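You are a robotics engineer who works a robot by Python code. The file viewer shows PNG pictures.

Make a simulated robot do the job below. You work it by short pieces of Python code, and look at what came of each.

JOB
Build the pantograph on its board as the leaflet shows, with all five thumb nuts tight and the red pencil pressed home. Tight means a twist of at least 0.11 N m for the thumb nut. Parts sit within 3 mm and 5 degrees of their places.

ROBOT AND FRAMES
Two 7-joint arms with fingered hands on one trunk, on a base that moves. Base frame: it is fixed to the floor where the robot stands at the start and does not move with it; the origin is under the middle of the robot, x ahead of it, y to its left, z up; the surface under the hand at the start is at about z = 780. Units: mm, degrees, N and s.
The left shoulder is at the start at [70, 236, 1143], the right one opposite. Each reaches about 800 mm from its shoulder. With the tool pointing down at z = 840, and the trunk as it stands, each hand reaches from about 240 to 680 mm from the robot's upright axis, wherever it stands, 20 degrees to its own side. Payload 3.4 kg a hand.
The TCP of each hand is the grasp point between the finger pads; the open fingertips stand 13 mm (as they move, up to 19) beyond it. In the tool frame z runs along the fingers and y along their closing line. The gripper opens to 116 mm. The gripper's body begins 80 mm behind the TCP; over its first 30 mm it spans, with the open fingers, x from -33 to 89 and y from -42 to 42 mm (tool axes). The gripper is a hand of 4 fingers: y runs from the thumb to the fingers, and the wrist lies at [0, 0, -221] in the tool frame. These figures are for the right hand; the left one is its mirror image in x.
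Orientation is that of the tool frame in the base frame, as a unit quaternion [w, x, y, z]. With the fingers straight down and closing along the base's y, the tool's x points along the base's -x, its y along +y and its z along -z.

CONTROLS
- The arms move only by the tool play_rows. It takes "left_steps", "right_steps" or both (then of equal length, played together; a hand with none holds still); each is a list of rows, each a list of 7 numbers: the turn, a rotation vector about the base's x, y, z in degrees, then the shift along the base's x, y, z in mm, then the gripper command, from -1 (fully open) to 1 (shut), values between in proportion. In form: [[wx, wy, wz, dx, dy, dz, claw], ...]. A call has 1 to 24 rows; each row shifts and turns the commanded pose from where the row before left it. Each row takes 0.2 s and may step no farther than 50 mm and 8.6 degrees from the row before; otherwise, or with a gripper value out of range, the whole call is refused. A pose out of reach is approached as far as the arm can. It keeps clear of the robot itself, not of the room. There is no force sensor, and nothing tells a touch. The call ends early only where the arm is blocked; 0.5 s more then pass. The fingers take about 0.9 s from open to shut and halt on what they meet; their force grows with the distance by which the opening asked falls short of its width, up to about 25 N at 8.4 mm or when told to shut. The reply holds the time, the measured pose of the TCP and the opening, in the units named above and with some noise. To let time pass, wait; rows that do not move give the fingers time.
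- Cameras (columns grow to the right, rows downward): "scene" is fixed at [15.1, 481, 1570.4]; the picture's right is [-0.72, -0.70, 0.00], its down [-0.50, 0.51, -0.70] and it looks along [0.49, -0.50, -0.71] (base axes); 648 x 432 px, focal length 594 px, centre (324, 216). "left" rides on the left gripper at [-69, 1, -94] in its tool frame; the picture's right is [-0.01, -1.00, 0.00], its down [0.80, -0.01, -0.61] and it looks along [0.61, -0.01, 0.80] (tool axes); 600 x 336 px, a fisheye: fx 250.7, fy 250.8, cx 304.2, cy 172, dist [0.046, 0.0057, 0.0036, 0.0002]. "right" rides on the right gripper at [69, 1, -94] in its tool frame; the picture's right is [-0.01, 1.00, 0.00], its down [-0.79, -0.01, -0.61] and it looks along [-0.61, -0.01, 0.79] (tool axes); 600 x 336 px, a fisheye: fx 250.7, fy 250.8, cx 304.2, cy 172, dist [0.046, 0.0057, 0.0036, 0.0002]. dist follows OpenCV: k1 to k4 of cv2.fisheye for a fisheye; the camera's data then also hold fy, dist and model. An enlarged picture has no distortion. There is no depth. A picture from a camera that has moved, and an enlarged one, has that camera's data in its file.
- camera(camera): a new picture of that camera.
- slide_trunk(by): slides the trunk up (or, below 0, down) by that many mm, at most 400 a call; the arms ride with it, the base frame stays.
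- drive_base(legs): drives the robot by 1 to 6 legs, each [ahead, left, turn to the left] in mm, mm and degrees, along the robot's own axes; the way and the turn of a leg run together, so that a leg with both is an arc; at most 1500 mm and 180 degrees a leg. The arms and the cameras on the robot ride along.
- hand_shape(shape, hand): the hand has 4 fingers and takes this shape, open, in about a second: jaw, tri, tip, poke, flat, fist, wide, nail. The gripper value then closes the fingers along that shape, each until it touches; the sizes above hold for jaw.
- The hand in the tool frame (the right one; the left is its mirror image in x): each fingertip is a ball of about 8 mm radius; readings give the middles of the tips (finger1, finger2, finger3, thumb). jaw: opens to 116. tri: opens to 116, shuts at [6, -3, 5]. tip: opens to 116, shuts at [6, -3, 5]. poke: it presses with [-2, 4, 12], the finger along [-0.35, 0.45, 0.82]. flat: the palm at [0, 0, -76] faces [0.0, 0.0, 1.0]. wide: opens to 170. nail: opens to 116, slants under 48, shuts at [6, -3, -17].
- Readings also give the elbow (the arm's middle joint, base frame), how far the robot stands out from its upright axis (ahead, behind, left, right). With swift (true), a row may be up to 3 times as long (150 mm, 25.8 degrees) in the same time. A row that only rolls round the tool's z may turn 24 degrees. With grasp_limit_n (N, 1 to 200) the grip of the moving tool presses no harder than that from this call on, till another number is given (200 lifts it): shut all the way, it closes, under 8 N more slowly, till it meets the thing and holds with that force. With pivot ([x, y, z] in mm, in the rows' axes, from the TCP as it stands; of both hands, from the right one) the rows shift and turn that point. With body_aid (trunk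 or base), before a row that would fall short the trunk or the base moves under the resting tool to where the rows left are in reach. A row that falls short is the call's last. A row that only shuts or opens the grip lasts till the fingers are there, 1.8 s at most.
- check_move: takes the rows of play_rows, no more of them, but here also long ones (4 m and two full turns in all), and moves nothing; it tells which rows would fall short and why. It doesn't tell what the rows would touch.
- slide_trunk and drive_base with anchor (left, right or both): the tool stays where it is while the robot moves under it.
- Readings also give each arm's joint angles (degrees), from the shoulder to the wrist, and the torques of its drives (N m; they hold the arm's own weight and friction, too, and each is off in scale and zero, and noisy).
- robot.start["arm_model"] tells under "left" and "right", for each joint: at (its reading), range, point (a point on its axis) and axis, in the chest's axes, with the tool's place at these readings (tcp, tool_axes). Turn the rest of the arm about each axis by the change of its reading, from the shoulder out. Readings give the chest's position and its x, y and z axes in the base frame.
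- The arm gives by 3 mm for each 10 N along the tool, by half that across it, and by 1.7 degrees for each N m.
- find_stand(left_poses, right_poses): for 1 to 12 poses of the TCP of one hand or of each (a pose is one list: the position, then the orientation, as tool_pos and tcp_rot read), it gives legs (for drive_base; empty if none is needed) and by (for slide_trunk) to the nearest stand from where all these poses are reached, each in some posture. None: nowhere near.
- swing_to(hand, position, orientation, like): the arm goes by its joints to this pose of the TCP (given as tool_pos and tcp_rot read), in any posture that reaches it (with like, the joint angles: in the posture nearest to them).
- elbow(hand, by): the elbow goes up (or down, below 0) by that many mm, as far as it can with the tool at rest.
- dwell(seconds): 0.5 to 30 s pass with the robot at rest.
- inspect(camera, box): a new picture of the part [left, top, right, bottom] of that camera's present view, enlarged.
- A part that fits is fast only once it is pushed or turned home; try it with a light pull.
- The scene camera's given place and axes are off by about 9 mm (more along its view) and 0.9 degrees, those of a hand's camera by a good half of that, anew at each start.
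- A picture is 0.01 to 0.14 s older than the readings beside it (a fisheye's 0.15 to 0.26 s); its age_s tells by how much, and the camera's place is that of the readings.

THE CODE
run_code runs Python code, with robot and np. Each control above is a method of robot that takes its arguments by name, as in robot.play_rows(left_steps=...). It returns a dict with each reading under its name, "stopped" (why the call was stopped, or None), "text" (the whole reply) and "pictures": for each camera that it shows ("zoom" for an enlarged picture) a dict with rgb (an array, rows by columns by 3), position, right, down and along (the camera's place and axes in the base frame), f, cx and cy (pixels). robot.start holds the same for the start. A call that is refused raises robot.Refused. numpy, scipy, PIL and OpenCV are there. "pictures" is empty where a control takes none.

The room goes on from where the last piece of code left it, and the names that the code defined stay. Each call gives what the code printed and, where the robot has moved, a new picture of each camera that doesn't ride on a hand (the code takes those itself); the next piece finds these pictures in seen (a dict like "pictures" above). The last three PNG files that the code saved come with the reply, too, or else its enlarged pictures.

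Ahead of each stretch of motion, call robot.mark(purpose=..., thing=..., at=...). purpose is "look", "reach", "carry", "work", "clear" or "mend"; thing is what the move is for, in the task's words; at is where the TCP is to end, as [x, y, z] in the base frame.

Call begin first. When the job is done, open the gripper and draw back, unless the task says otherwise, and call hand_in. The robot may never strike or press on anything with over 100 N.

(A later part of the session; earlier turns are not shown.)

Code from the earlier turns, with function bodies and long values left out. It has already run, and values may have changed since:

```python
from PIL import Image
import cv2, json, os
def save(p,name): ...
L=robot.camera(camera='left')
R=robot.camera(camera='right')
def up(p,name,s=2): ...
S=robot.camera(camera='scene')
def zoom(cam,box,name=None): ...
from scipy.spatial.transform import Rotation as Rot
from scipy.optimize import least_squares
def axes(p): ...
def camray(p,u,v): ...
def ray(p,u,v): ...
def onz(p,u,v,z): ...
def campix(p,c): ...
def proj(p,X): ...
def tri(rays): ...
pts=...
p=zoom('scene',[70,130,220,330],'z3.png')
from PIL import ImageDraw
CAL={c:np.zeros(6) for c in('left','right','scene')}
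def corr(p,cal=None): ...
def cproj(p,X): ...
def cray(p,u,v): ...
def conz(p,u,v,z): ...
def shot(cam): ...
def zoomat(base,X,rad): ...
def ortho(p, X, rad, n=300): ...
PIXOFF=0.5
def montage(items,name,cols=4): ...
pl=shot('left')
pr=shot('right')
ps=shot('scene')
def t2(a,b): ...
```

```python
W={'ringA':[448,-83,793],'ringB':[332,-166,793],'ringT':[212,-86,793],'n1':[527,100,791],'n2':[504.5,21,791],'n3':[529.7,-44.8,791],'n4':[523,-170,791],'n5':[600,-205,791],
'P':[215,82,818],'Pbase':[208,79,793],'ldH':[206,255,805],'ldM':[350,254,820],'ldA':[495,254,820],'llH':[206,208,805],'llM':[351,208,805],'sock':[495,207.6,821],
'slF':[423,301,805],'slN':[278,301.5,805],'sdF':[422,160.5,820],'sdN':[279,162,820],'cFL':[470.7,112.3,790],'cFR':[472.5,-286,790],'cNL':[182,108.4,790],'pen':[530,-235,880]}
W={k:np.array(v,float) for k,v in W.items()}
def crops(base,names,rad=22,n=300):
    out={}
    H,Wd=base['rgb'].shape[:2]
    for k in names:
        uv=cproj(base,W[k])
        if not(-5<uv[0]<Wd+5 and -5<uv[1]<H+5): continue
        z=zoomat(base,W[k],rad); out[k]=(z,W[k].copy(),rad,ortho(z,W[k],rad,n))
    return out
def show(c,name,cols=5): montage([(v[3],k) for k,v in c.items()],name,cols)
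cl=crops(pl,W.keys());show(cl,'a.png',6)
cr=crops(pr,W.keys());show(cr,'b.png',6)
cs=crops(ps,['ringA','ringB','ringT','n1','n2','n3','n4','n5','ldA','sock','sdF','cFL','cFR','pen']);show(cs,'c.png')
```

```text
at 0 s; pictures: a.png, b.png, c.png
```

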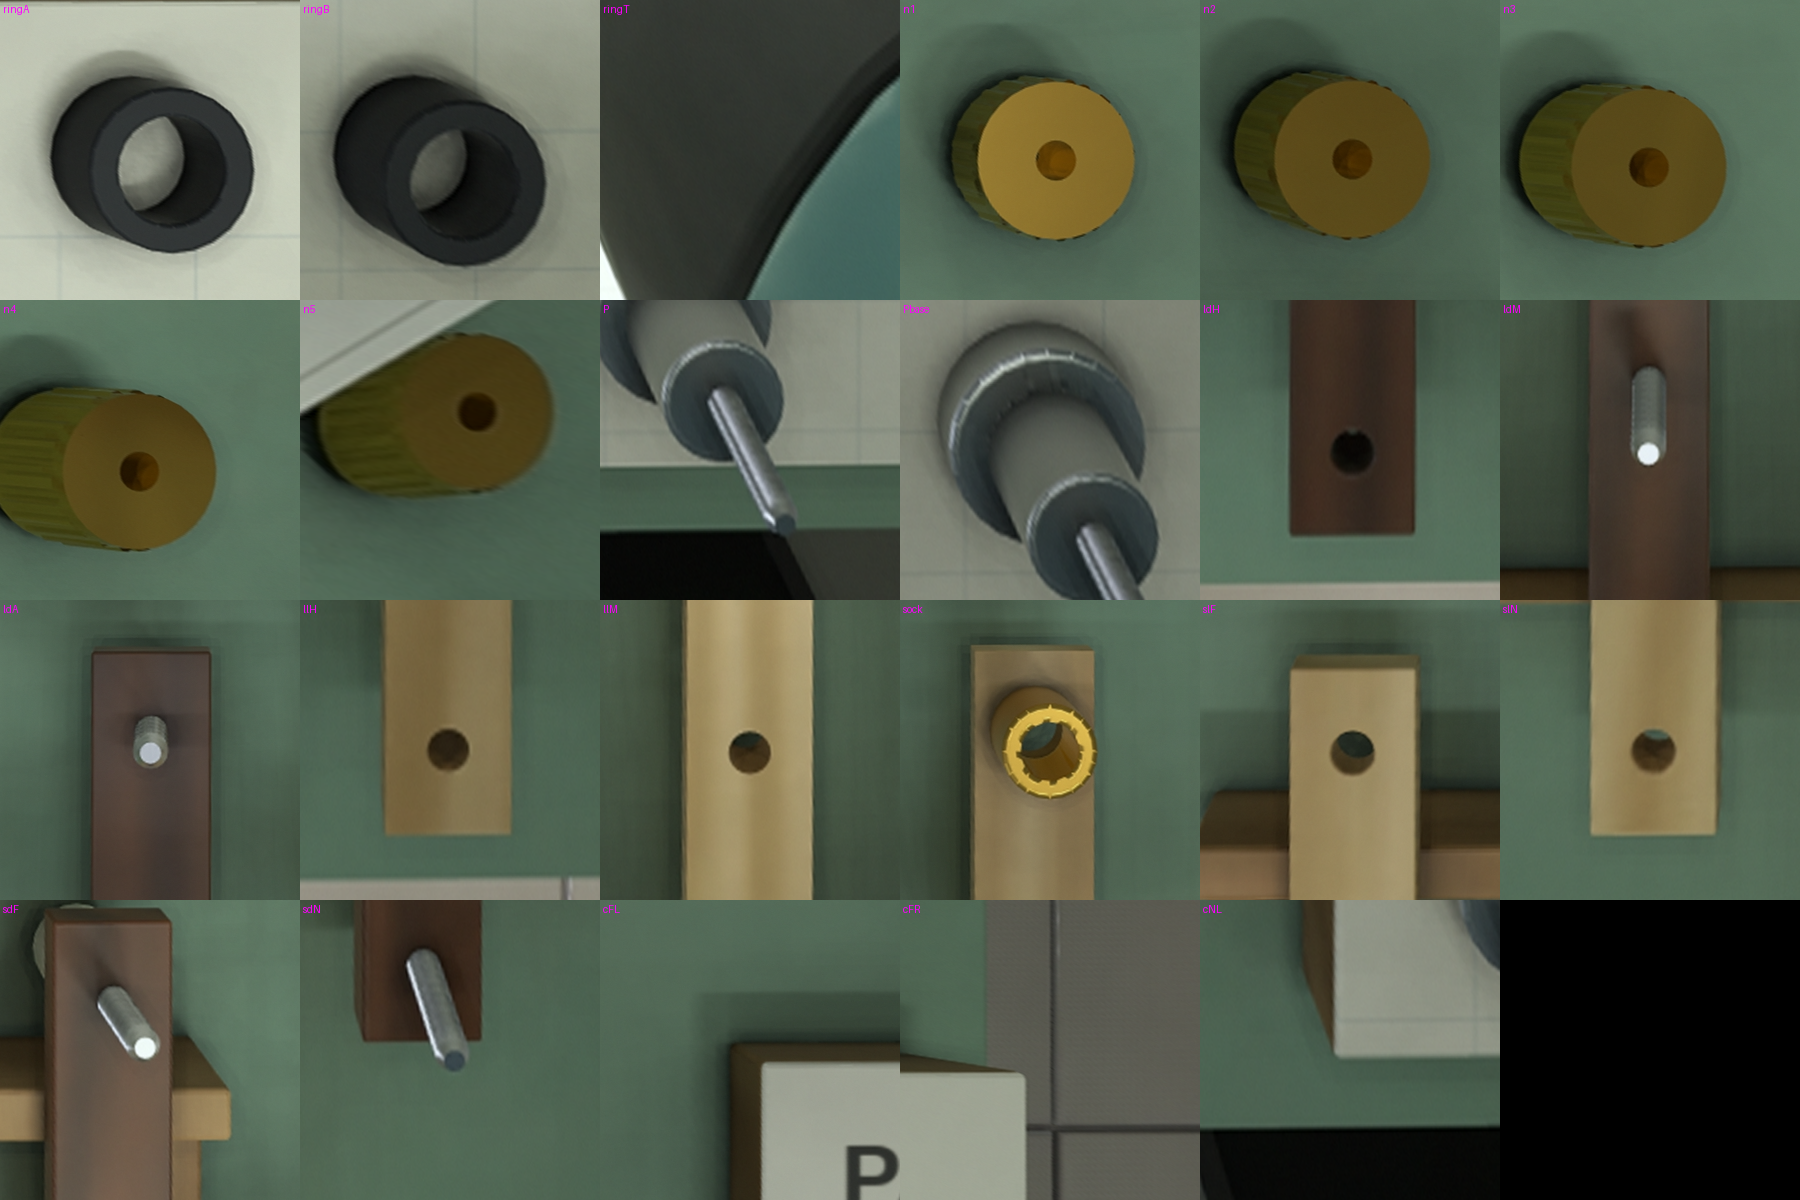

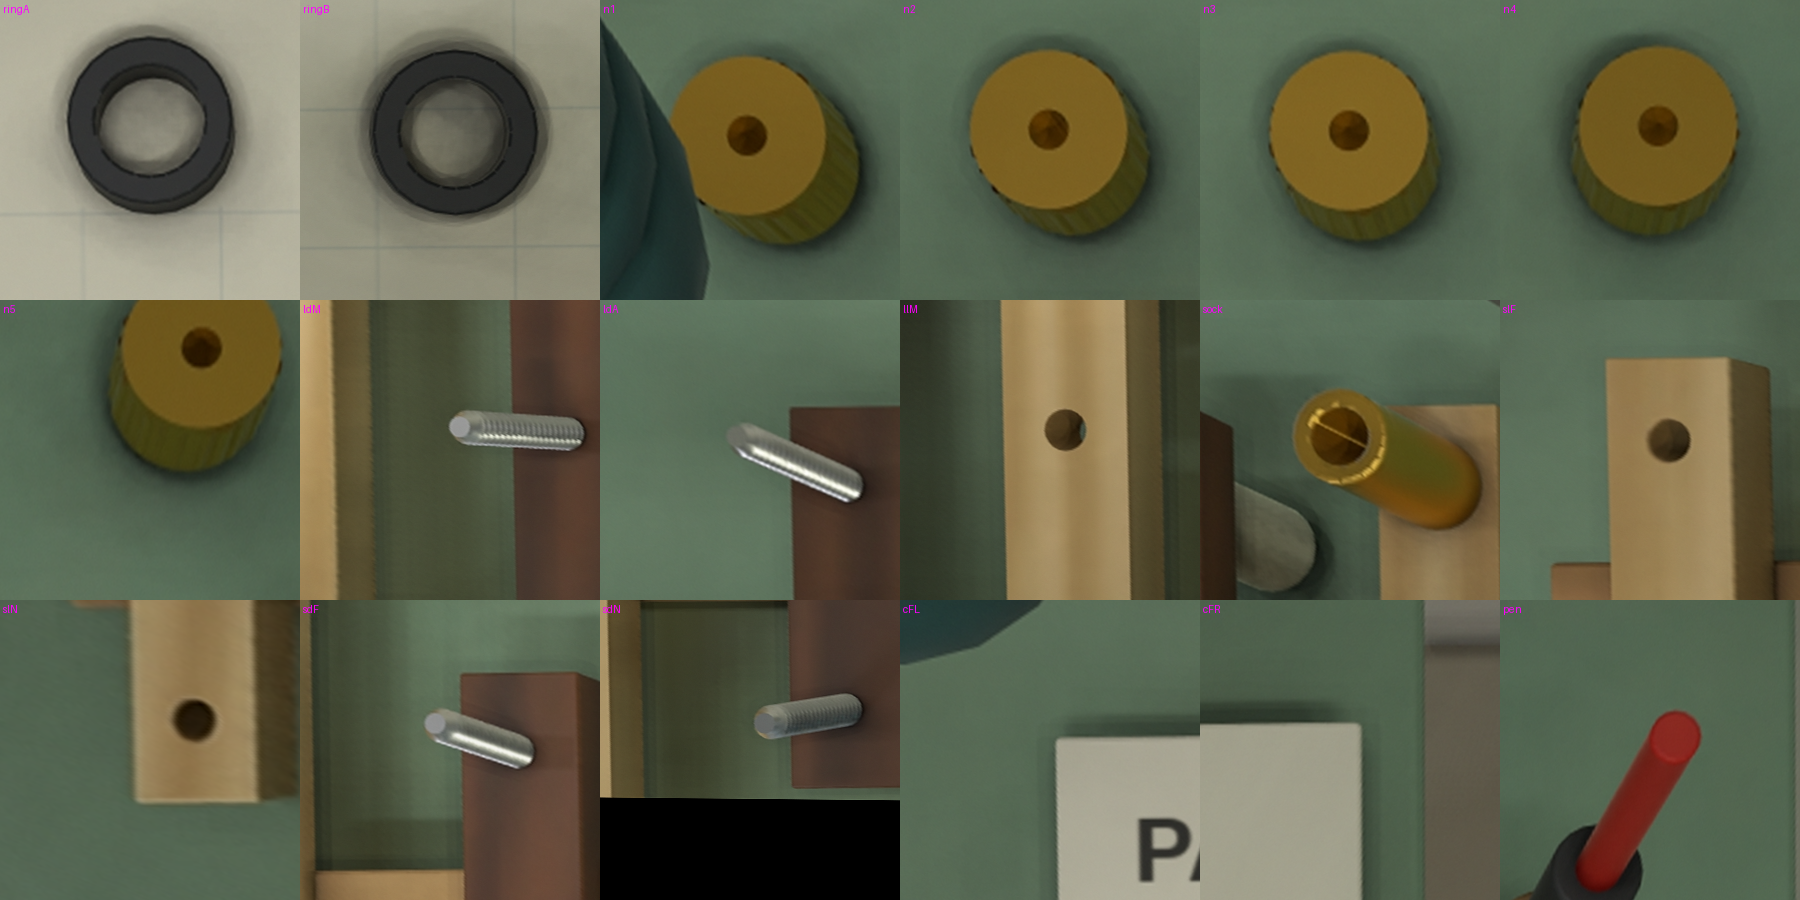

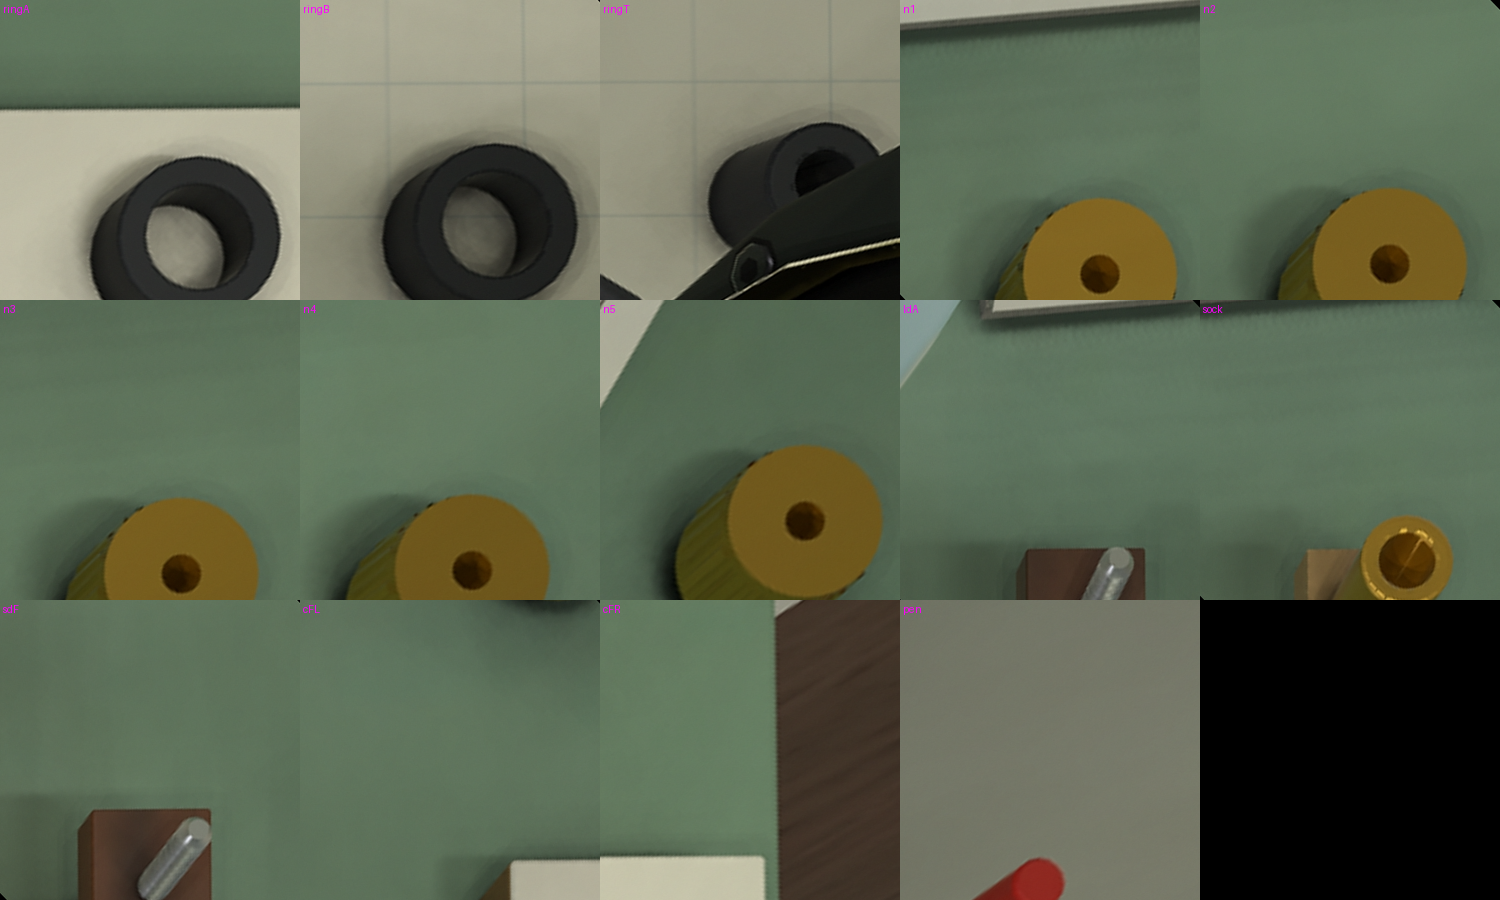

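```python
OBS=[]
def meta(p): return {k:v for k,v in p.items() if k!='rgb'}
def addobs(c,d,cols,view,n=300,sig=0.3,alias={}):
    keys=list(c.keys())
    for k,(a,b) in d.items():
        i=int(b//n)*cols+int(a//n); src=keys[i]
        p,X,rad,_=c[src]
        u=a%n;v=b%n
        G=np.array([X[0]-(v-n/2)*2*rad/n,X[1]-(u-n/2)*2*rad/n,X[2]])
        o,A=p['_oA'] if '_oA' in p else corr(p)
        dc=(G-o)@A;dc/=np.linalg.norm(dc)
        OBS.append(dict(p=meta(p),name=k,d=dc,view=view,sig=sig))
        if k not in W: W[k]=G
for c in (cl,cr,cs):
    for k in c: c[k][0]['_oA']=corr(c[k][0])
addobs(cl,dict(ringA=(172.5,169.5),ringB=(465.5,183),n1=(1056,160.5),n2=(1352,159.5),n3=(1649,167),n4=(139.5,471),n5=(477,412),P=(785,523),Psh=(722,402),ldH=(1352,452),ldM=(1648,454),ldA=(150.5,752.5),llH=(448,750),llM=(749.5,752),sock=(1050,752),slF=(1352.5,752.5),slN=(1653.5,751),sdF=(145,1048),sdN=(454.5,1061),cFL=(761,1062),cFR=(1026,1073),cNL=(1334,1057)),6,'L0')
addobs(cr,dict(ringA=(150,119.5),ringB=(455,132),n1=(747,135.5),n2=(1048.5,129.5),n3=(1349,130.5),n4=(1658,126),n5=(201.5,347.5),ldM=(459.5,427),ldA=(739,437),llM=(1065,430),sock=(1339,436),slF=(1668.5,440.5),slN=(194,720.5),sdF=(435,723.5),sdN=(764.5,722.5),cFL=(1056,738),cFR=(1361.5,723),pen=(1675.5,736.5)),6,'R0')
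addobs(cs,dict(ringA=(199,236),ringB=(497,223),n1=(1100,273.5),n2=(1389.5,264),n3=(181,573.5),n4=(472,570),n5=(805,521),ldA=(1118,559),sock=(1407,560),sdF=(198,829),cFL=(510,860),cFR=(765,856),pen=(1040,882)),5,'S')
SAMEZ=[['n1','n2','n3','n4','n5'],['cFL','cFR','cNL'],['ringA','ringB'],['ldH','llH','llM','slF','slN'],['ldM','ldA','sdF','sdN']]
SAMEXY=[['P','Psh']]
TOOLOBS=[]   # (cam, point in nominal camera frame, measured dir, sigma mm)
ZPRIOR={}
def bundle(verbose=True,vs=(0.08,0.25)):
    names=sorted({o['name'] for o in OBS});views=sorted({o['view'] for o in OBS if o['p']['cam']!='scene'})
    cams=['left','right','scene'];ni={k:i for i,k in enumerate(names)};vi={k:i for i,k in enumerate(views)}
    A0=np.array([axes(o['p']) for o in OBS]);O0=np.array([o['p']['position'] for o in OBS],float);D=np.array([o['d'] for o in OBS])
    ci=np.array([cams.index(o['p']['cam']) for o in OBS]);pi=np.array([ni[o['name']] for o in OBS]);wi=np.array([vi.get(o['view'],len(views)) for o in OBS]);sg=np.array([o['sig'] for o in OBS])
    X0=np.array([W[k] for k in names])
    def un(x): return x[:18].reshape(3,6),x[18:18+3*len(names)].reshape(-1,3),x[18+3*len(names):].reshape(-1,6)
    def rr(x):
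        C,X,V=un(x);c=C[ci]+np.vstack([V,np.zeros(6)])[wi]
        o=O0+np.einsum('nij,nj->ni',A0,c[:,3:]);d=np.einsum('nij,nj->ni',A0,Rot.from_rotvec(np.radians(c[:,:3])).apply(D))
        e=X[pi]-o;return e-d*(e*d).sum(1)[:,None]
    def f(x):
        C,X,V=un(x)
        r=[(rr(x)/sg[:,None]).ravel(),(C/np.array([[.35]*3+[3.5]*3]*2+[[.6]*3+[6,6,9]])).ravel(),(V/np.array([vs[0]]*3+[vs[1]]*3)).ravel(),((X-X0)/60).ravel()]
        for g in SAMEZ:
            z=np.array([X[ni[k],2] for k in g if k in ni])
            if len(z):r.append((z-z.mean())/0.1)
        for g in SAMEXY:
            z=np.array([X[ni[k],:2] for k in g if k in ni])
            if len(z):r.append(((z-z.mean(0))/0.1).ravel())
        for k,(z,s) in ZPRIOR.items():
            if k in ni:r.append([(X[ni[k],2]-z)/s])
        for cam,pc,d,s in TOOLOBS:
            c=C[cams.index(cam)];dd=Rot.from_rotvec(np.radians(c[:3])).apply(d);e=pc-c[3:];r.append((e-dd*(e@dd))/s)
        return np.concatenate(r)
    x0=np.concatenate([np.concatenate([CAL[c] for c in cams]),X0.ravel(),np.zeros(6*len(views))])
    s=least_squares(f,x0,loss='soft_l1',f_scale=2.5)
    C,X,V=un(s.x);sd=np.sqrt(np.diag(np.linalg.inv(s.jac.T@s.jac)));sC,sX,_=un(sd)
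    for i,c in enumerate(cams): CAL[c]=C[i].copy();print(c,C[i],'+-',sC[i])
    for k in names: W[k]=X[ni[k]].copy()
    e=np.linalg.norm(rr(s.x),axis=1);print('rms',np.sqrt((e**2).mean()),'worst',[(OBS[i]['view'],OBS[i]['name'],round(float(e[i]),2)) for i in np.argsort(-e)[:6]])
    global VIEWC;VIEWC={v:V[vi[v]] for v in views}
    if verbose:
        for k in (names if verbose is True else verbose): print(k,W[k],sX[ni[k]])
bundle()
# arm model
AM=robot.start['arm_model']
def fk(side,q):
    m=AM[side];Rm=np.eye(3);t=np.zeros(3);pts=[]
    for i in range(7):
        a=np.array(m['axis'][i]);a/=np.linalg.norm(a);p=np.array(m['point'][i]);pts.append(Rm@p+t)
        Ri=Rot.from_rotvec(a*np.radians(q[i]-m['at'][i])).as_matrix()
        t=t+Rm@(p-Ri@p);Rm=Rm@Ri
    return Rm@np.array(m['tcp'])+t,Rm@np.array(m['tool_axes']).T,np.array(pts)
print(fk('left',AM['left']['at'])[:2])
```

```text
left [0.25 0.57 0.14 0.06 1.29 3.44] +- [0.14 0.18 0.19 2.73 2.7  2.55]
right [ 0.68  0.03  0.41 -0.11  1.64  1.69] +- [0.15 0.17 0.2  2.95 2.58 2.56]
scene [ 0.25 -0.63  0.59 -2.05 -4.02 -8.33] +- [0.13 0.19 0.19 3.55 3.17 6.39]
rms 0.05766679199223999 worst [('L0', 'P', 0.16), ('L0', 'Psh', 0.16), ('R0', 'n5', 0.11), ('R0', 'sdN', 0.11), ('L0', 'n4', 0.11), ('L0', 'sdN', 0.09)]
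P [219.56  80.67 830.42] [29.53 15.06 25.99]
Psh [219.54  80.7  814.65] [29.53 15.05 27.38]
cFL [469.33 109.27 794.5 ] [2.55 2.39 3.96]
cFR [ 470.22 -283.47  794.5 ] [3.02 4.07 3.97]
cNL [187.6  108.72 794.5 ] [3.33 2.55 3.97]
ldA [494.32 250.57 825.06] [2.65 2.74 3.75]
ldH [212.2  249.98 808.88] [3.16 2.85 3.87]
ldM [353.1  250.27 825.06] [2.59 2.74 3.75]
llH [212.2  204.6  808.88] [3.14 2.69 3.87]
llM [353.3  204.9  808.88] [2.56 2.57 3.87]
n1 [524.92  97.82 795.05] [2.69 2.42 3.95]
n2 [503.11  19.93 795.05] [2.65 2.49 3.95]
n3 [527.11 -45.2  795.04] [2.77 2.71 3.95]
n4 [ 520.24 -169.47  795.04] [2.91 3.33 3.95]
n5 [ 605.8  -210.35  795.05] [3.31 3.66 3.96]
pen [ 529.33 -238.1   877.47] [3.1  3.79 3.56]
ringA [447.26 -82.8  800.8 ] [2.64 2.82 3.92]
ringB [ 331.89 -163.95  800.8 ] [2.8  3.25 3.93]
sdF [423.97 159.7  825.08] [2.49 2.43 3.75]
sdN [282.89 159.27 825.06] [2.73 2.48 3.75]
slF [423.64 295.83 808.88] [2.59 2.95 3.87]
slN [282.58 295.44 808.88] [2.83 3.   3.87]
sock [494.38 205.2  825.42] [2.61 2.57 3.77]
(array([ 481.3,  246.8, -109.8]), array([[-1.,  0.,  0.],
       [ 0.,  1.,  0.],
       [-0.,  0., -1.]]))
at 0 s; pictures: none, as the robot has not moved
```

```python
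ST=dict(robot.start)
def Rq(q): return Rot.from_quat([q[1],q[2],q[3],q[0]])
def pose(side,st=None):
    st=st or ST; return np.array(st[side+'_tool_pos'],float),Rq(st[side+'_tcp_rot'])
def facing(p,X,rad,n=300):
    # view on a plane square to the line of sight through X
    o,A=corr(p);d=(X-o)/np.linalg.norm(X-o);r=np.cross(A[:,1],d);r/=np.linalg.norm(r);dn=np.cross(d,r)
    g=(np.arange(n)+.5-n/2)*2*rad/n
    G=X+g[None,:,None]*r+g[:,None,None]*dn
    uv=cproj(p,G).astype(np.float32)-np.float32(PIXOFF)
    return cv2.remap(np.asarray(p['rgb']).astype(np.uint8),uv[...,0],uv[...,1],cv2.INTER_CUBIC),r,dn
def tipcrops(base,side,rad=18):
    t,Rr=pose(side);out=[]
    for i,f in enumerate(ST[side+'_fingertips']):
        X=t+Rr.apply(f);z=zoomat(base,X,rad*1.2);im,r,dn=facing(z,X,rad)
        im=im.copy();cv2.circle(im,(150,150),int(8*150/rad),(255,255,0),1);cv2.circle(im,(150,150),1,(255,255,0),1)
        out.append((im,f'{base["cam"]} {side} {i}'))
    return out
montage(tipcrops(pl,'left')+tipcrops(pr,'right')+tipcrops(ps,'right')+tipcrops(ps,'left'),'a.png',4)
print(ST['left_tcp_rot'],ST['left_tool_pos'])
```

```text
[-0.001, -0.001, 1.0, 0.0] [487.2, 248.3, 1031.5]
at 0 s; pictures: a.png
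```

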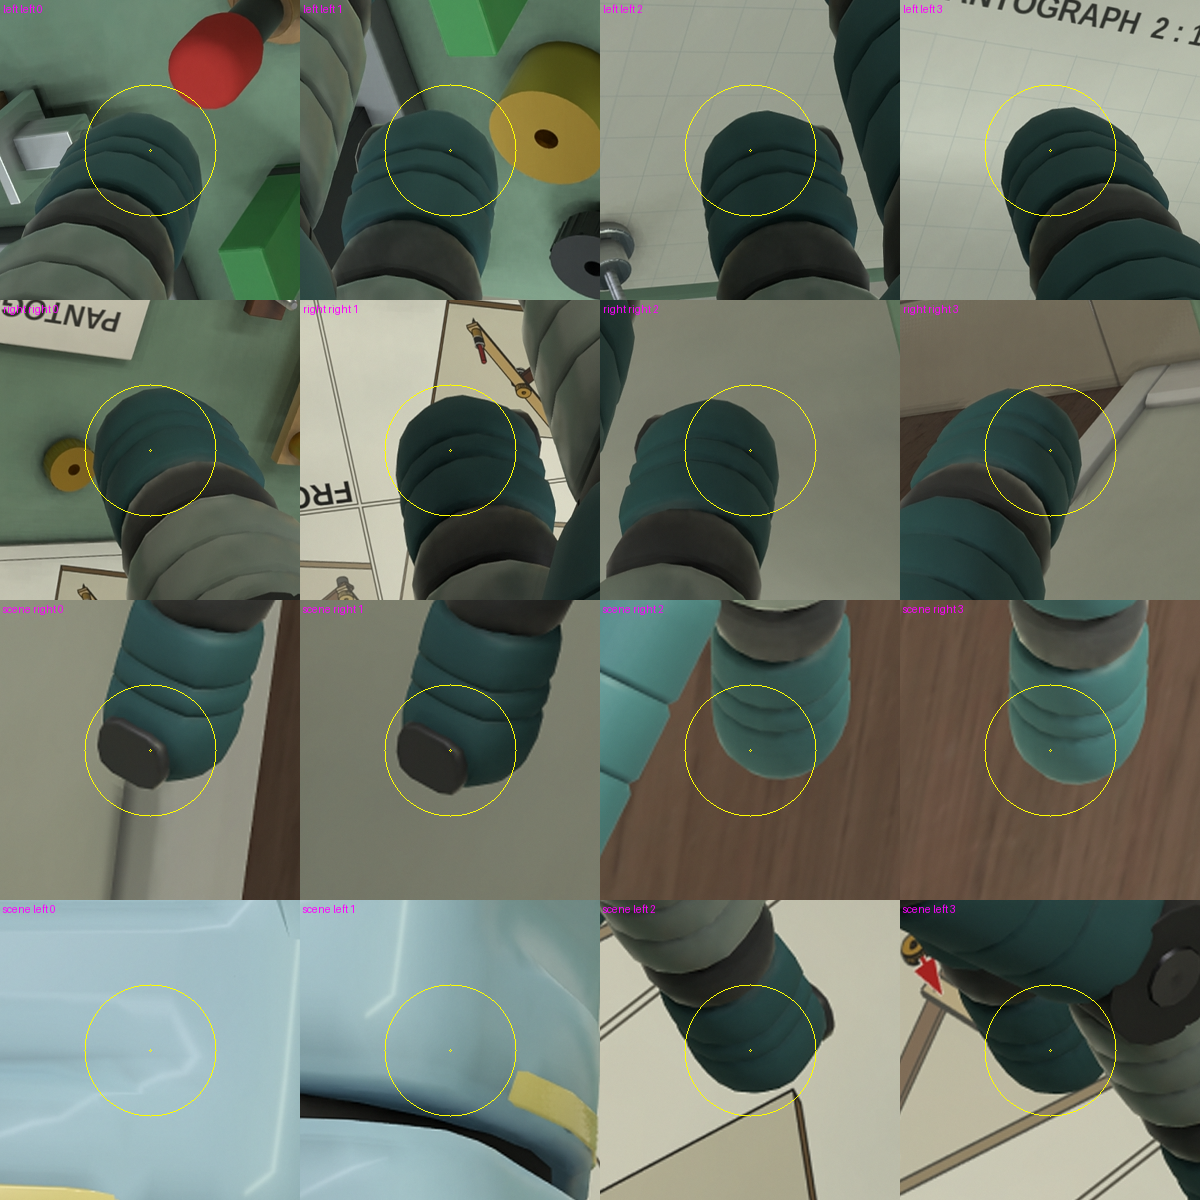

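```python
def addtips(base,side,offs,rad=18,s=0.8):
    t,Rr=pose(side);o,A=corr(base);A0=axes(base)
    for f,(du,dv) in zip(ST[side+'_fingertips'],offs):
        f=np.array([np.sign(f[0])*19,np.sign(f[1])*65.9,5.0])
        X=t+Rr.apply(f);d=(X-o)/np.linalg.norm(X-o);r=np.cross(A[:,1],d);r/=np.linalg.norm(r);dn=np.cross(d,r)
        G=X+(du*r+dv*dn)*rad/150;dc=(G-o)@A;dc/=np.linalg.norm(dc)
        TOOLOBS.append((base['cam'],(X-base['position'])@A0,dc,s))
addtips(pl,'left',[(-13,26),(-18,26),(17,26),(16,23)])
addtips(pr,'right',[(8,2),(11,10),(-37,15),(-33,3)])
SAMEXY=[['P','Psh']]
bundle()
for cam,pc,d,s in TOOLOBS:
    c=CAL[cam];dd=Rot.from_rotvec(np.radians(c[:3])).apply(d);e=pc-c[3:];print(cam,e-dd*(e@dd))
# pivot and ring T from the right camera's enlarged view
zp=zoom('right',[300,0,520,110],'z1.png');zp['cam']='right'
print(cproj(zp,W['P']),cproj(zp,W['ringT']))
zq=zoom('right',[440,0,560,140]);zq['cam']='right'
print(cproj(zq,W['P']),cproj(zq,W['ringT']))
c={k:(zq,W[k].copy(),22,ortho(zq,W[k],22)) for k in['P','Psh','ldH','llH','cNL','ringT']};show(c,'a.png',6);cq=c
for k in cq: cq[k][0]['_oA']=corr(cq[k][0])
```

```text
left [ 0.25  0.6   0.1  -0.08 -1.82  6.72] +- [0.14 0.13 0.12 0.59 0.49 0.64]
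right [0.71 0.07 0.37 1.48 0.53 6.74] +- [0.15 0.13 0.13 0.6  0.5  0.66]
scene [ 0.22 -0.68  0.54 -2.78 -2.05 -1.67] +- [0.13 0.16 0.12 2.71 2.28 2.03]
rms 0.05180026177071225 worst [('L0', 'P', 0.16), ('L0', 'Psh', 0.16), ('L0', 'n4', 0.1), ('R0', 'sdN', 0.09), ('R0', 'n5', 0.09), ('L0', 'sdN', 0.08)]
P [223.45  82.06 828.79] [29.43 14.88 25.88]
Psh [223.44  82.09 813.17] [29.44 14.88 27.27]
cFL [470.36 109.95 791.57] [0.68 0.53 1.08]
cFR [ 471.66 -280.93  791.57] [1.12 1.11 1.09]
cNL [189.94 109.11 791.57] [1.35 0.9  1.09]
ldA [495.09 250.62 822.01] [0.73 0.65 1.  ]
ldH [214.34 249.74 805.93] [1.26 0.88 1.08]
ldM [354.54 250.19 822.02] [0.81 0.7  1.  ]
llH [214.38 204.57 805.93] [1.22 0.85 1.08]
llM [354.79 205.02 805.93] [0.77 0.65 1.08]
n1 [525.71  98.62 792.11] [0.7  0.56 1.03]
n2 [504.08  21.06 792.1 ] [0.71 0.55 1.03]
n3 [528.03 -43.73 792.1 ] [0.79 0.62 1.03]
n4 [ 521.32 -167.42  792.09] [0.95 0.82 1.03]
n5 [ 606.51 -207.99  792.11] [1.14 0.96 1.03]
pen [ 530.44 -235.69  874.19] [1.22 1.05 1.28]
ringA [448.59 -81.24 797.85] [0.79 0.65 1.09]
ringB [ 333.85 -162.15  797.84] [0.9  0.85 1.09]
sdF [425.17 160.1  822.03] [0.66 0.55 0.99]
sdN [284.76 159.55 822.02] [0.82 0.7  1.  ]
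slF [424.69 295.58 805.93] [0.81 0.75 1.08]
slN [284.31 295.07 805.93] [0.97 0.85 1.08]
sock [495.2  205.46 822.35] [0.68 0.6  1.05]
left [-0.12 -0.51 -0.17]
left [0.56 0.17 0.29]
left [-0.43  0.26  0.2 ]
left [-0.06 -0.04  0.03]
right [ 0.23  0.05 -0.14]
right [-0.46  0.32  0.22]
right [ 0.46 -0.39  0.28]
right [-0.19  0.17 -0.09]
[420.98 -20.58] [ 65.42 -14.97]
[234.33 231.46] [ -3.95 235.23]
at 0 s; pictures: z1.png, a.png
```

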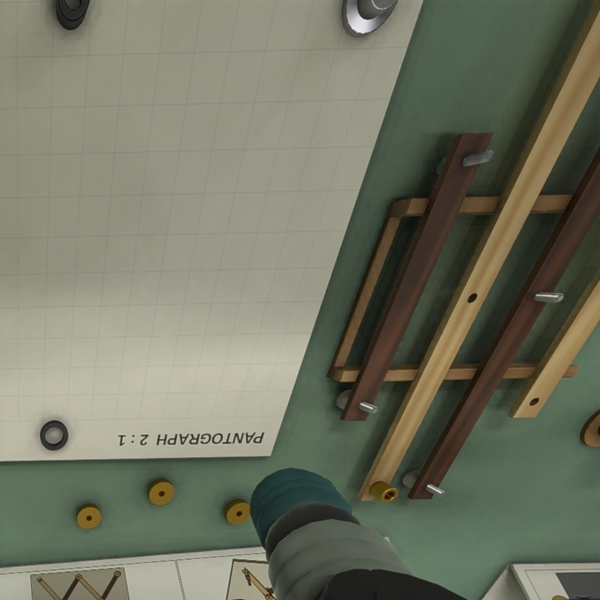

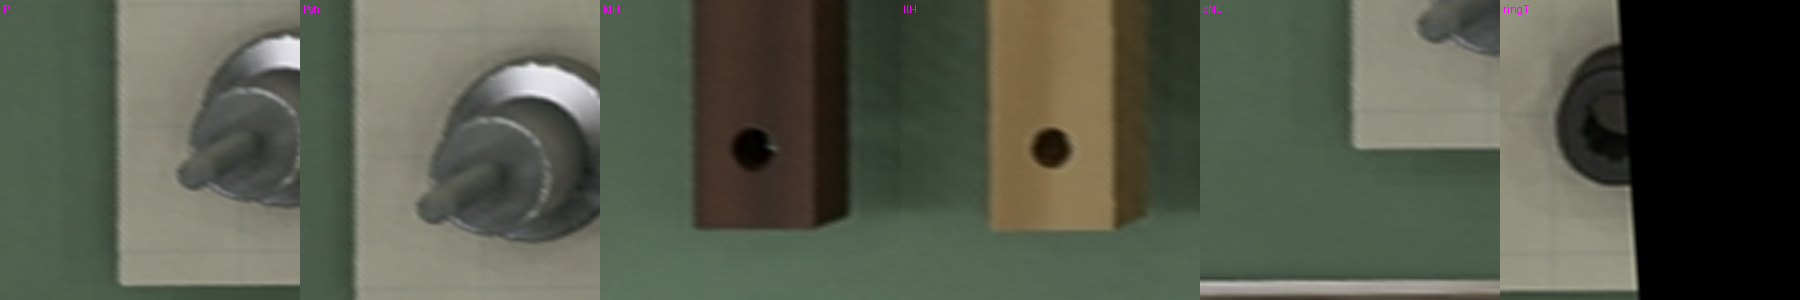

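```python
addobs(cq,dict(P=(190,178),Psh=(490,176),ldH=(753,149),llH=(1051,148),cNL=(1353,149)),6,'R0')
bundle(['P','Psh','ringA','ringB','ldH','ldA','cNL'])
W['ringT']=np.array([212,-82,799.])
zq=zoom('right',[300,0,560,130]);zq['cam']='right';zq['_oA']=corr(zq)
zs=zoomat(ps,W['ringT'],25);zs['_oA']=corr(zs)
c={'ringT':(zq,W['ringT'].copy(),22,ortho(zq,W['ringT'],22)),'ringT_s':(zs,W['ringT'].copy(),22,ortho(zs,W['ringT'],22))};show(c,'a.png',2);cq=c
P=W['P'];A=W['ringA'];B=W['ringB']
print(np.linalg.norm((A-P)[:2]),np.linalg.norm((A-B)[:2]),np.degrees(np.arctan2(*(A-P)[1::-1])),np.degrees(np.arctan2(*(B-A)[1::-1])))
print('T pred',(P+A)/2+B-A,'E',2*B-A)
```

```text
left [ 0.23  0.59  0.11 -0.06 -1.85  6.75] +- [0.11 0.13 0.12 0.59 0.46 0.62]
right [0.74 0.07 0.38 1.48 0.61 6.75] +- [0.13 0.12 0.13 0.59 0.46 0.65]
scene [ 0.21 -0.67  0.54 -2.96 -2.23 -1.71] +- [0.12 0.15 0.12 2.67 2.15 2.02]
rms 0.05729329404765308 worst [('L0', 'P', 0.18), ('L0', 'Psh', 0.15), ('R0', 'P', 0.13), ('R0', 'Psh', 0.11), ('L0', 'n4', 0.1), ('R0', 'n1', 0.08)]
P [217.57  79.24 823.82] [0.79 0.75 1.01]
Psh [217.58  79.27 807.88] [0.79 0.75 1.05]
ringA [448.45 -81.22 797.81] [0.71 0.62 1.02]
ringB [ 333.69 -162.12  797.8 ] [0.81 0.82 1.02]
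ldH [214.18 249.75 805.95] [0.95 0.86 1.  ]
ldA [495.   250.63 822.01] [0.67 0.65 0.95]
cNL [189.65 109.07 791.48] [0.92 0.83 1.01]
281.1577109164852 140.40749013843117 -34.79956434456395 -144.81729289461234
T pred [218.25 -81.9  810.81] E [ 218.93 -243.03  797.8 ]
at 0 s; pictures: a.png
```

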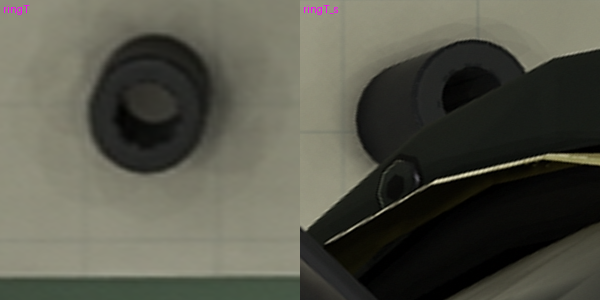

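```python
addobs(cq,dict(ringT=(146,115)),2,'R0');addobs(cq,dict(ringT=(470,95)),2,'S',sig=0.6)
bundle(['ringT','P','ringA','ringB'])
RDOWN=Rot.from_quat([0,1,0,0])
def Ry(yaw): return Rot.from_euler('z',yaw,degrees=True)*RDOWN
def qw(Rr):
    q=Rr.as_quat();return [float(q[3]),float(q[0]),float(q[1]),float(q[2])]
def chk(side,wps,start=None):
    t,Rr=start or pose(side);rows=[]
    for w in wps:
        R2=Ry(w[3]);rv=np.degrees((R2*Rr.inv()).as_rotvec())
        rows.append([*map(float,rv),*map(float,np.array(w[:3])-t),0.]);t=np.array(w[:3],float);Rr=R2
    r=robot.check_move(**{side+'_steps':rows});return r
for wps in [[(354,250,870,0),(354,250,808,0),(354,250,870,0),(333,-1,870,-35),(333,-1,816,-35)],
            [(354,160,808,0),(354,160,870,0),(276,-122,870,-35),(276,-122,816,-35)],
            [(354,295,808,0),(354,295,870,0),(275,-41,870,35),(275,-41,822,35)],
            [(305,205,808,0),(305,205,870,0),(375,-133,870,-145),(375,-133,822,-145)],
            [(526,99,790,0),(218,79,860,0),(218,79,825,0)]]:
    print(chk('left',wps)['text'])
for wps in [[(606,-208,790,0),(606,-208,860,0),(218,-82,860,0),(218,-82,830,0)],[(530,-235,870,0),(530,-235,930,0),(219,-243,930,0),(219,-243,870,0)]]:
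    print(chk('right',wps)['text'])
lp=[[354,250,808,*qw(Ry(0))],[333,-1,816,*qw(Ry(-35))],[276,-122,816,*qw(Ry(-35))],[275,-41,822,*qw(Ry(35))],[375,-133,822,*qw(Ry(-145))],[218,79,825,*qw(Ry(0))]]
rp=[[606,-208,790,*qw(Ry(0))],[218,-82,830,*qw(Ry(0))],[218,-82,830,*qw(Ry(180))],[219,-243,870,*qw(Ry(0))],[219,-243,930,*qw(Ry(0))]]
print(robot.find_stand(left_poses=lp,right_poses=rp))
```

```text
left [ 0.23  0.6   0.11 -0.06 -1.86  6.75] +- [0.11 0.13 0.12 0.59 0.46 0.62]
right [0.74 0.07 0.39 1.48 0.6  6.75] +- [0.13 0.12 0.13 0.59 0.46 0.65]
scene [ 0.18 -0.7   0.55 -2.4  -2.79 -2.17] +- [0.11 0.15 0.12 2.57 2.01 1.92]
rms 0.0720497024591197 worst [('S', 'ringT', 0.33), ('L0', 'P', 0.18), ('L0', 'Psh', 0.15), ('R0', 'P', 0.13), ('R0', 'Psh', 0.11), ('L0', 'n4', 0.1)]
ringT [218.44 -81.76 803.84] [0.87 0.84 1.32]
P [217.59  79.24 823.84] [0.79 0.75 1.01]
ringA [448.43 -81.23 797.84] [0.71 0.62 1.01]
ringB [ 333.66 -162.14  797.84] [0.81 0.82 1.02]
every row is in reach
left fingertips at the last pose, as now bent (base frame): [[385.0, 41.0, 811.0], [354.0, 63.0, 811.0], [278.0, -45.0, 810.0], [310.0, -67.0, 811.0]]
every row is in reach
left fingertips at the last pose, as now bent (base frame): [[328.0, -80.0, 811.0], [297.0, -58.0, 811.0], [221.0, -166.0, 810.0], [253.0, -188.0, 811.0]]
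every row is in reach
left fingertips at the last pose, as now bent (base frame): [[252.0, 23.0, 817.0], [221.0, 1.0, 817.0], [296.0, -107.0, 816.0], [327.0, -85.0, 817.0]]
left hand would fall short: row 3, 4 (row 3: the arm would meet the other arm; short by 122.0 mm and 52.0 degrees; another posture of the arm reaches the last pose; with body_aid the robot looks for a place from which the rows are in reach)
left fingertips at the last pose, as now bent (base frame): [[396.0, -199.0, 817.0], [427.0, -177.0, 817.0], [352.0, -69.0, 816.0], [321.0, -91.0, 817.0]]
left hand would fall short: row 2 (row 2: joint 4 at its end (1 is at the shoulder); short by 13.0 mm and 0.0 degrees; another posture of the arm reaches the last pose; with body_aid the robot looks for a place from which the rows are in reach)
left fingertips at the last pose, as now bent (base frame): [[236.0, 144.0, 820.0], [198.0, 144.0, 820.0], [198.0, 12.0, 819.0], [236.0, 12.0, 820.0]]
right hand would fall short: row 3, 4 (row 3: joint 4 at its end (1 is at the shoulder); short by 33.0 mm and 0.0 degrees; the last pose is in reach with the trunk moved by 50.0 mm; with body_aid the robot looks for a place from which the rows are in reach)
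right fingertips at the last pose, as now bent (base frame): [[197.0, -15.0, 826.0], [235.0, -16.0, 826.0], [235.0, -148.0, 826.0], [197.0, -147.0, 826.0]]
right hand would fall short: row 3, 4 (row 3: joint 4 at its end (1 is at the shoulder); short by 86.0 mm and 0.0 degrees; the last pose is in reach with the trunk moved by 150.0 mm; with body_aid the robot looks for a place from which the rows are in reach)
right fingertips at the last pose, as now bent (base frame): [[198.0, -176.0, 866.0], [236.0, -177.0, 866.0], [236.0, -309.0, 866.0], [198.0, -308.0, 866.0]]
{'stopped': None, 'text': 'legs: None\nby: None', 'legs': None, 'by': None, 'pictures': {}}
at 0 s; pictures: scene
```

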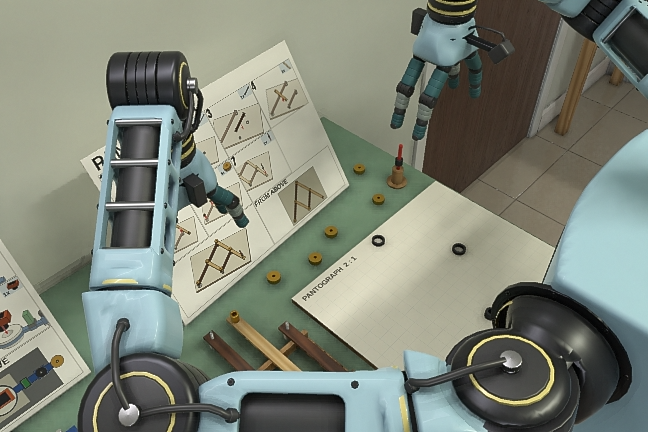

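```python
def ik(side,pos,Rr,q0,chest=(2.9,.5,1144),w=0.02,mid=0.0):
    m=AM[side];rg=np.array(m['range']);tgt=np.array(pos,float)-chest;Rt=Rr.as_matrix();q0=np.clip(q0,rg[:,0]+.1,rg[:,1]-.1)
    def f(q):
        t,Rm,_=fk(side,q);return np.r_[t-tgt,np.degrees(Rot.from_matrix(Rm@Rt.T).as_rotvec())*3,w*(q-q0)]
    s=least_squares(f,q0,bounds=(rg[:,0],rg[:,1]));return s.x,np.linalg.norm(s.fun[:6])
for dx,dz in[(0,0),(0,100),(0,150),(60,0),(60,60),(100,0)]:
    print('--- back',dx,'up',dz)
    for side,nm,p,y in[('left','ldplace',(333,-1,816),-35),('left','sdplace',(276,-122,816),-35),('left','slplace',(275,-41,822),35),('left','llplace',(375,-133,822),-145),('left','P',(218,79,830),0),('left','n1',(526,99,790),0),
        ('right','T',(218,-82,835),0),('right','E',(219,-243,910),0),('right','n5',(606,-208,790),0),('right','n3',(528,-44,790),0),('right','pen',(530,-235,910),0)]:
        q,e=ik(side,p,Ry(y),np.array(AM[side]['at']),chest=(2.9-dx,.5,1144+dz));print(side,nm,np.round(q),round(e,1))
```

```text
--- back 0 up 0
left ldplace [  60.   20.  -83.  112. -117.   97.  -36.] 0.0
left sdplace [  61.   -6.  -89.   97. -118.   97.  -25.] 0.0
left slplace [  48.    9.  -79.  115. -128.  108.   40.] 0.0
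left llplace [  72.   -9.  -90.   76. -108.   88. -150.] 0.0
left P [  48.   36.  -82.  144. -125.  105.   10.] 0.0
left n1 [  64.   22.  -75.   74. -115.   88.  -40.] 0.0
right T [ 66.  37. -95. 144.  64. -94.  17.] 2.2
right E [ 108.   81. -114.  144.   99.  -90.  -28.] 51.8
right n5 [ 74.  21. -85.  46.  80. -79. -65.] 0.0
right n3 [ 73.  13. -88.  66.  76. -81. -36.] 0.0
right pen [ 80.  45. -78.  86.  83. -94. -50.] 0.0
--- back 0 up 100
left ldplace [  52.   19.  -90.  101. -128.   85.  -41.] 0.0
left sdplace [  51.   -6.  -95.   86. -129.   87.  -31.] 0.0
left slplace [  38.   11.  -84.  104. -140.   96.   32.] 0.0
left llplace [  62.  -12.  -97.   64. -114.   78. -155.] 0.0
left P [  37.   38.  -90.  132. -142.   93.    2.] 0.0
left n1 [  57.   16.  -79.   59. -119.   75.  -46.] 0.0
right T [  54.   38. -104.  133.   45.  -85.   11.] 0.0
right E [  82.   80. -115.  144.   70.  -75.  -24.] 31.6
right n5 [ 66.   4. -85.  12.  81. -66. -81.] 3.7
right n3 [ 64.   5. -92.  49.  73. -70. -43.] 0.0
right pen [ 72.  43. -83.  82.  78. -82. -51.] 0.0
--- back 0 up 150
left ldplace [  48.   17.  -92.   93. -132.   79.  -43.] 0.0
left sdplace [  46.   -7.  -98.   77. -133.   81.  -34.] 0.0
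left slplace [  34.   11.  -85.   97. -145.   89.   29.] 0.0
left llplace [  57.  -15. -100.   54. -116.   72. -159.] 0.0
left P [  33.   37.  -92.  123. -148.   86.   -1.] 0.0
left n1 [  54.    9.  -80.   46. -119.   68.  -51.] 0.0
right T [  49.   36. -106.  125.   39.  -80.    8.] 0.0
right E [  63.   80. -109.  144.   50.  -70.  -18.] 10.0
right n5 [ 60.   3. -82.  11.  77. -58. -81.] 18.2
right n3 [ 59.  -4. -93.  31.  74. -63. -51.] 0.1
right pen [ 68.  40. -86.  77.  76. -76. -53.] 0.0
--- back 60 up 0
left ldplace [  63.   18.  -81.  100. -115.   94.  -46.] 0.0
left sdplace [  64.   -5.  -86.   87. -117.   94.  -35.] 0.0
left slplace [  53.   10.  -76.  105. -124.  104.   32.] 0.0
left llplace [  73.  -13.  -88.   60. -108.   87. -162.] 0.0
left P [  52.   37.  -78.  135. -120.  102.    1.] 0.0
left n1 [  69.   10.  -75.   48. -113.   84.  -54.] 0.0
right T [ 67.  39. -90. 135.  67. -92.   6.] 0.0
right E [ 90.  81. -94. 144.  91. -90. -27.] 15.1
right n5 [ 76.   3. -80.  11.  78. -73. -82.] 20.0
right n3 [ 75.  -2. -88.  34.  79. -79. -53.] 0.1
right pen [ 83.  33. -80.  64.  82. -93. -60.] 0.0
--- back 60 up 60
left ldplace [  58.   17.  -85.   94. -121.   88.  -48.] 0.0
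left sdplace [  58.   -6.  -90.   81. -122.   88.  -38.] 0.0
left slplace [  47.   10.  -79.  100. -131.   98.   28.] 0.0
left llplace [  67.  -15.  -91.   52. -111.   80. -166.] 0.0
left P [  46.   38.  -83.  129. -130.   95.   -3.] 0.0
left n1 [  65.    4.  -77.   35. -114.   76.  -59.] 0.1
right T [ 61.  39. -96. 130.  57. -87.   3.] 0.0
right E [ 76.  81. -95. 144.  76. -82. -26.] 8.0
right n5 [ 70.   3. -78.  11.  74. -65. -81.] 30.6
right n3 [ 69. -13. -88.  12.  79. -71. -64.] 3.6
right pen [ 78.  32. -82.  61.  80. -86. -61.] 0.0
--- back 100 up 0
left ldplace [  65.   15.  -80.   91. -114.   93.  -52.] 0.0
left sdplace [  65.   -7.  -85.   79. -115.   93.  -42.] 0.0
left slplace [  56.    9.  -75.   97. -122.  101.   26.] 0.0
left llplace [  77.  -19.  -92.   43. -100.   82. -172.] 0.2
left P [  54.   37.  -76.  127. -118.  100.   -5.] 0.0
left n1 [  75.   -8.  -75.   12. -110.   77.  -71.] 5.3
right T [ 68.  39. -88. 128.  70. -91.  -1.] 0.0
right E [ 75.  78. -78. 141.  86. -91. -28.] 0.0
right n5 [ 75.   3. -72.  11.  70. -67. -82.] 44.9
right n3 [ 75. -12. -84.  12.  78. -74. -65.] 15.9
right pen [ 86.  21. -82.  41.  83. -91. -71.] 0.1
at 0 s; pictures: none, as the robot has not moved
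```

```python
CMD={s:[*pose(s),-1.0] for s in('left','right')}
for s in CMD: CMD[s][1]=Ry(0)
def gv(w): return float(np.clip(1-w/58.,-1,1))
def upd(r):
    for k,v in r.items():
        if k not in('pictures','text','stopped'): ST[k]=v
    return r
def yawof(Rr):
    x=Rr.apply([-1,0,0]);return np.degrees(np.arctan2(x[1],x[0]))
def rep(side):
    t,Rr=pose(side);c=CMD[side]
    print(f"t={ST['time_s']} {side} pos",t,'yaw %.2f'%yawof(Rr),'err',t-c[0],'rot err',np.degrees((Rr*c[1].inv()).as_rotvec()),'w',ST[side+'_gripper_width'],'q',ST[side+'_joint angles'])
def plan(side,wps,v=40,w=7.5,n=None,rnd=25,ease=True):
    # wps: (pos, Rot or yaw or None, grip or None); returns absolute poses per row
    p0,R0,g0=CMD[side];P=[np.array(p0,float)];Rs=[R0];G=[g0]
    for p,r,g in wps:
        P.append(np.array(p,float));Rs.append(Rs[-1] if r is None else (r if isinstance(r,Rot) else Ry(r)));G.append(G[-1] if g is None else g)
    RV=[np.zeros(3)]
    for i in range(1,len(P)): RV.append(RV[-1]+np.degrees((Rs[i]*Rs[i-1].inv()).as_rotvec()))
    Y=np.c_[np.array(P),np.array(RV),G]
    d=np.diff(Y,axis=0);T=np.r_[0,np.cumsum(np.maximum(np.maximum(np.linalg.norm(d[:,:3],axis=1)/v,np.linalg.norm(d[:,3:6],axis=1)/w),1e-3))]
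    s=np.linspace(0,T[-1],801);Z=np.array([np.interp(s,T,Y[:,j]) for j in range(7)]).T
    if len(P)>2 and rnd>0:
        k=int(min(rnd/v/T[-1]*800,150))
        if k>1:
            E=np.vstack([2*Z[0]-Z[k:0:-1],Z,2*Z[-1]-Z[-2:-k-2:-1]]);ker=np.hanning(2*k+1);ker/=ker.sum()
            Z=np.array([np.convolve(E[:,j],ker,'valid') for j in range(7)]).T
    if n is None: n=max(1,int(np.ceil(T[-1]+(1.5 if ease and T[-1]>1 else 0))))
    wt=np.ones(n)
    if ease and n>=3: wt[0]=.5;wt[-1]=.35
    if ease and n>=5: wt[1]=.9;wt[-2]=.75
    u=np.cumsum(wt)/wt.sum();out=[]
    for a in u:
        z=np.array([np.interp(a*800,np.arange(801),Z[:,j]) for j in range(7)])
        out.append([z[:3],Rot.from_rotvec(np.radians(z[3:6]))*R0,float(np.clip(z[6],-1,1))])
    out[-1]=[P[-1],Rs[-1],G[-1]]
    return out
def torows(side,seq,start=None):
    p,Rr,g=start or CMD[side];rows=[]
    for p2,R2,g2 in seq:
        rows.append([*map(float,np.degrees((R2*Rr.inv()).as_rotvec())),*map(float,p2-p),float(g2)]);p,Rr=p2,R2
    return rows
def play(quiet=False,opts={},**seqs):
    n=max(len(s) for s in seqs.values())
    for k in seqs: seqs[k]=list(seqs[k])+[seqs[k][-1]]*(n-len(seqs[k]))
    for i in range(0,n,24):
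        r=upd(robot.play_rows(**{k+'_steps':torows(k,s[i:i+24]) for k,s in seqs.items()},**opts))
        for k,s in seqs.items(): CMD[k]=list(s[i:i+24][-1])
        if r['stopped']: print('STOPPED',r['stopped']);print(r['text']);break
    if not quiet:
        for k in seqs: rep(k)
    return r
def mark(p,t,a): robot.mark(purpose=p,thing=t,at=[round(float(x),1) for x in a])
sr=plan('right',[((400,-335,965),85,-1)],v=40,w=8)
sl=plan('left',[((354.5,250.2,885),0,gv(34))],n=len(sr))
print(len(sr),robot.check_move(left_steps=torows('left',sl),right_steps=torows('right',sr))['text'])
mark('reach','long dark bar',(354.5,250.2,885))
r=play(left=sl,right=sr);print(r['text'])
```

```text
13 every row is in reach
left fingertips at the last pose, as now bent (base frame): [[373.0, 315.0, 880.0], [335.0, 315.0, 880.0], [335.0, 183.0, 880.0], [373.0, 183.0, 880.0]]
right fingertips at the last pose, as now bent (base frame): [[330.0, -347.0, 961.0], [334.0, -310.0, 961.0], [465.0, -321.0, 961.0], [462.0, -359.0, 961.0]]
t=4.0 left pos [356.5 248.7 884.7] yaw 0.11 err [ 2.  -1.5 -0.3] rot err [0.   0.11 0.11] w 34.4 q [68.6, 73.7, -75.4, 132.4, -98.4, 89.5, -32.1]
t=4.0 right pos [ 399.4 -334.7  966.6] yaw 84.89 err [-0.6  0.3  1.6] rot err [ 0.    0.   -0.11] w 116.0 q [85.3, 80.1, -76.7, 118.8, 93.4, -97.9, -135.9]
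time_s: 4.0
left_tool_pos: [356.5, 248.7, 884.7]
left_tcp_rot: [-0.001, -0.001, 1.0, 0.0]
left_gripper_width: 34.4
left_shape: jaw
left_fingertips: [[-19.1, 24.6, 5.3], [19.5, 24.9, 4.9], [18.5, -25.0, 5.7], [-19.4, -24.9, 4.4]]
left_joint angles: [68.6, 73.7, -75.4, 132.4, -98.4, 89.5, -32.1]
left_joint torques: [10.21, 5.07, 4.59, 1.66, 0.13, 0.06, -0.06]
left_elbow: [168.4, 491.0, 1113.3]
right_tool_pos: [399.4, -334.7, 966.6]
right_tcp_rot: [0.0, -0.675, 0.738, 0.0]
right_gripper_width: 116.0
right_shape: jaw
right_fingertips: [[19.2, 66.4, 5.3], [-18.9, 65.7, 5.0], [-18.7, -65.5, 5.3], [18.9, -66.2, 4.8]]
right_joint angles: [85.3, 80.1, -76.7, 118.8, 93.4, -97.9, -135.9]
right_joint torques: [7.14, 1.08, 6.73, -0.27, 0.1, 0.11, 0.06]
right_elbow: [145.1, -502.3, 1146.7]
left joints allow a turn about the tool's z of: [140.0, -200.0]
right joints allow a turn about the tool's z of: [300.0, -30.0]
trunk travel left (down, up): [-650.0, 290.0]
robot x, y, heading: [0.0, 0.8, 0.1]
stands out: [477.0, 263.0, 557.0, 567.0]
chest position: [2.9, 0.0, 1143.5]
chest axes: [[1.0, 0.0, -0.0019], [0.0, 1.0, 0.0002], [0.0019, -0.0002, 1.0]]
at 4 s; pictures: scene
```

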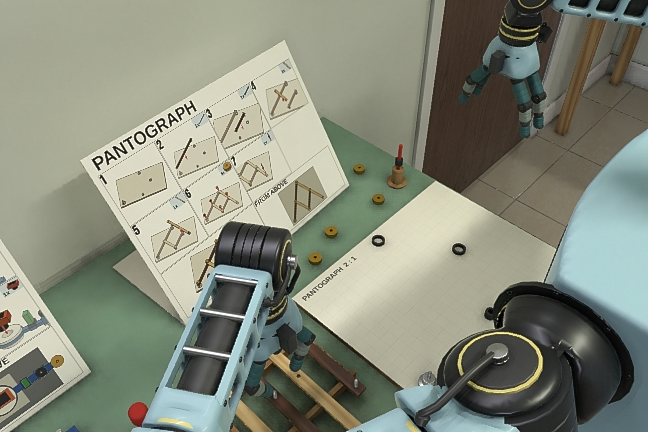

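```python
p=zoom('scene',[95,110,225,215],'z1.png')
p=zoom('scene',[130,160,260,265],'z2.png')
pl=shot('left');pr=shot('right');ps=shot('scene')
a=np.vstack([pl['rgb'],pr['rgb']]).astype(np.uint8);Image.fromarray(a).resize((1200,1344),Image.LANCZOS).save('a.png')
```

```text
at 4 s; pictures: z1.png, z2.png, a.png
```

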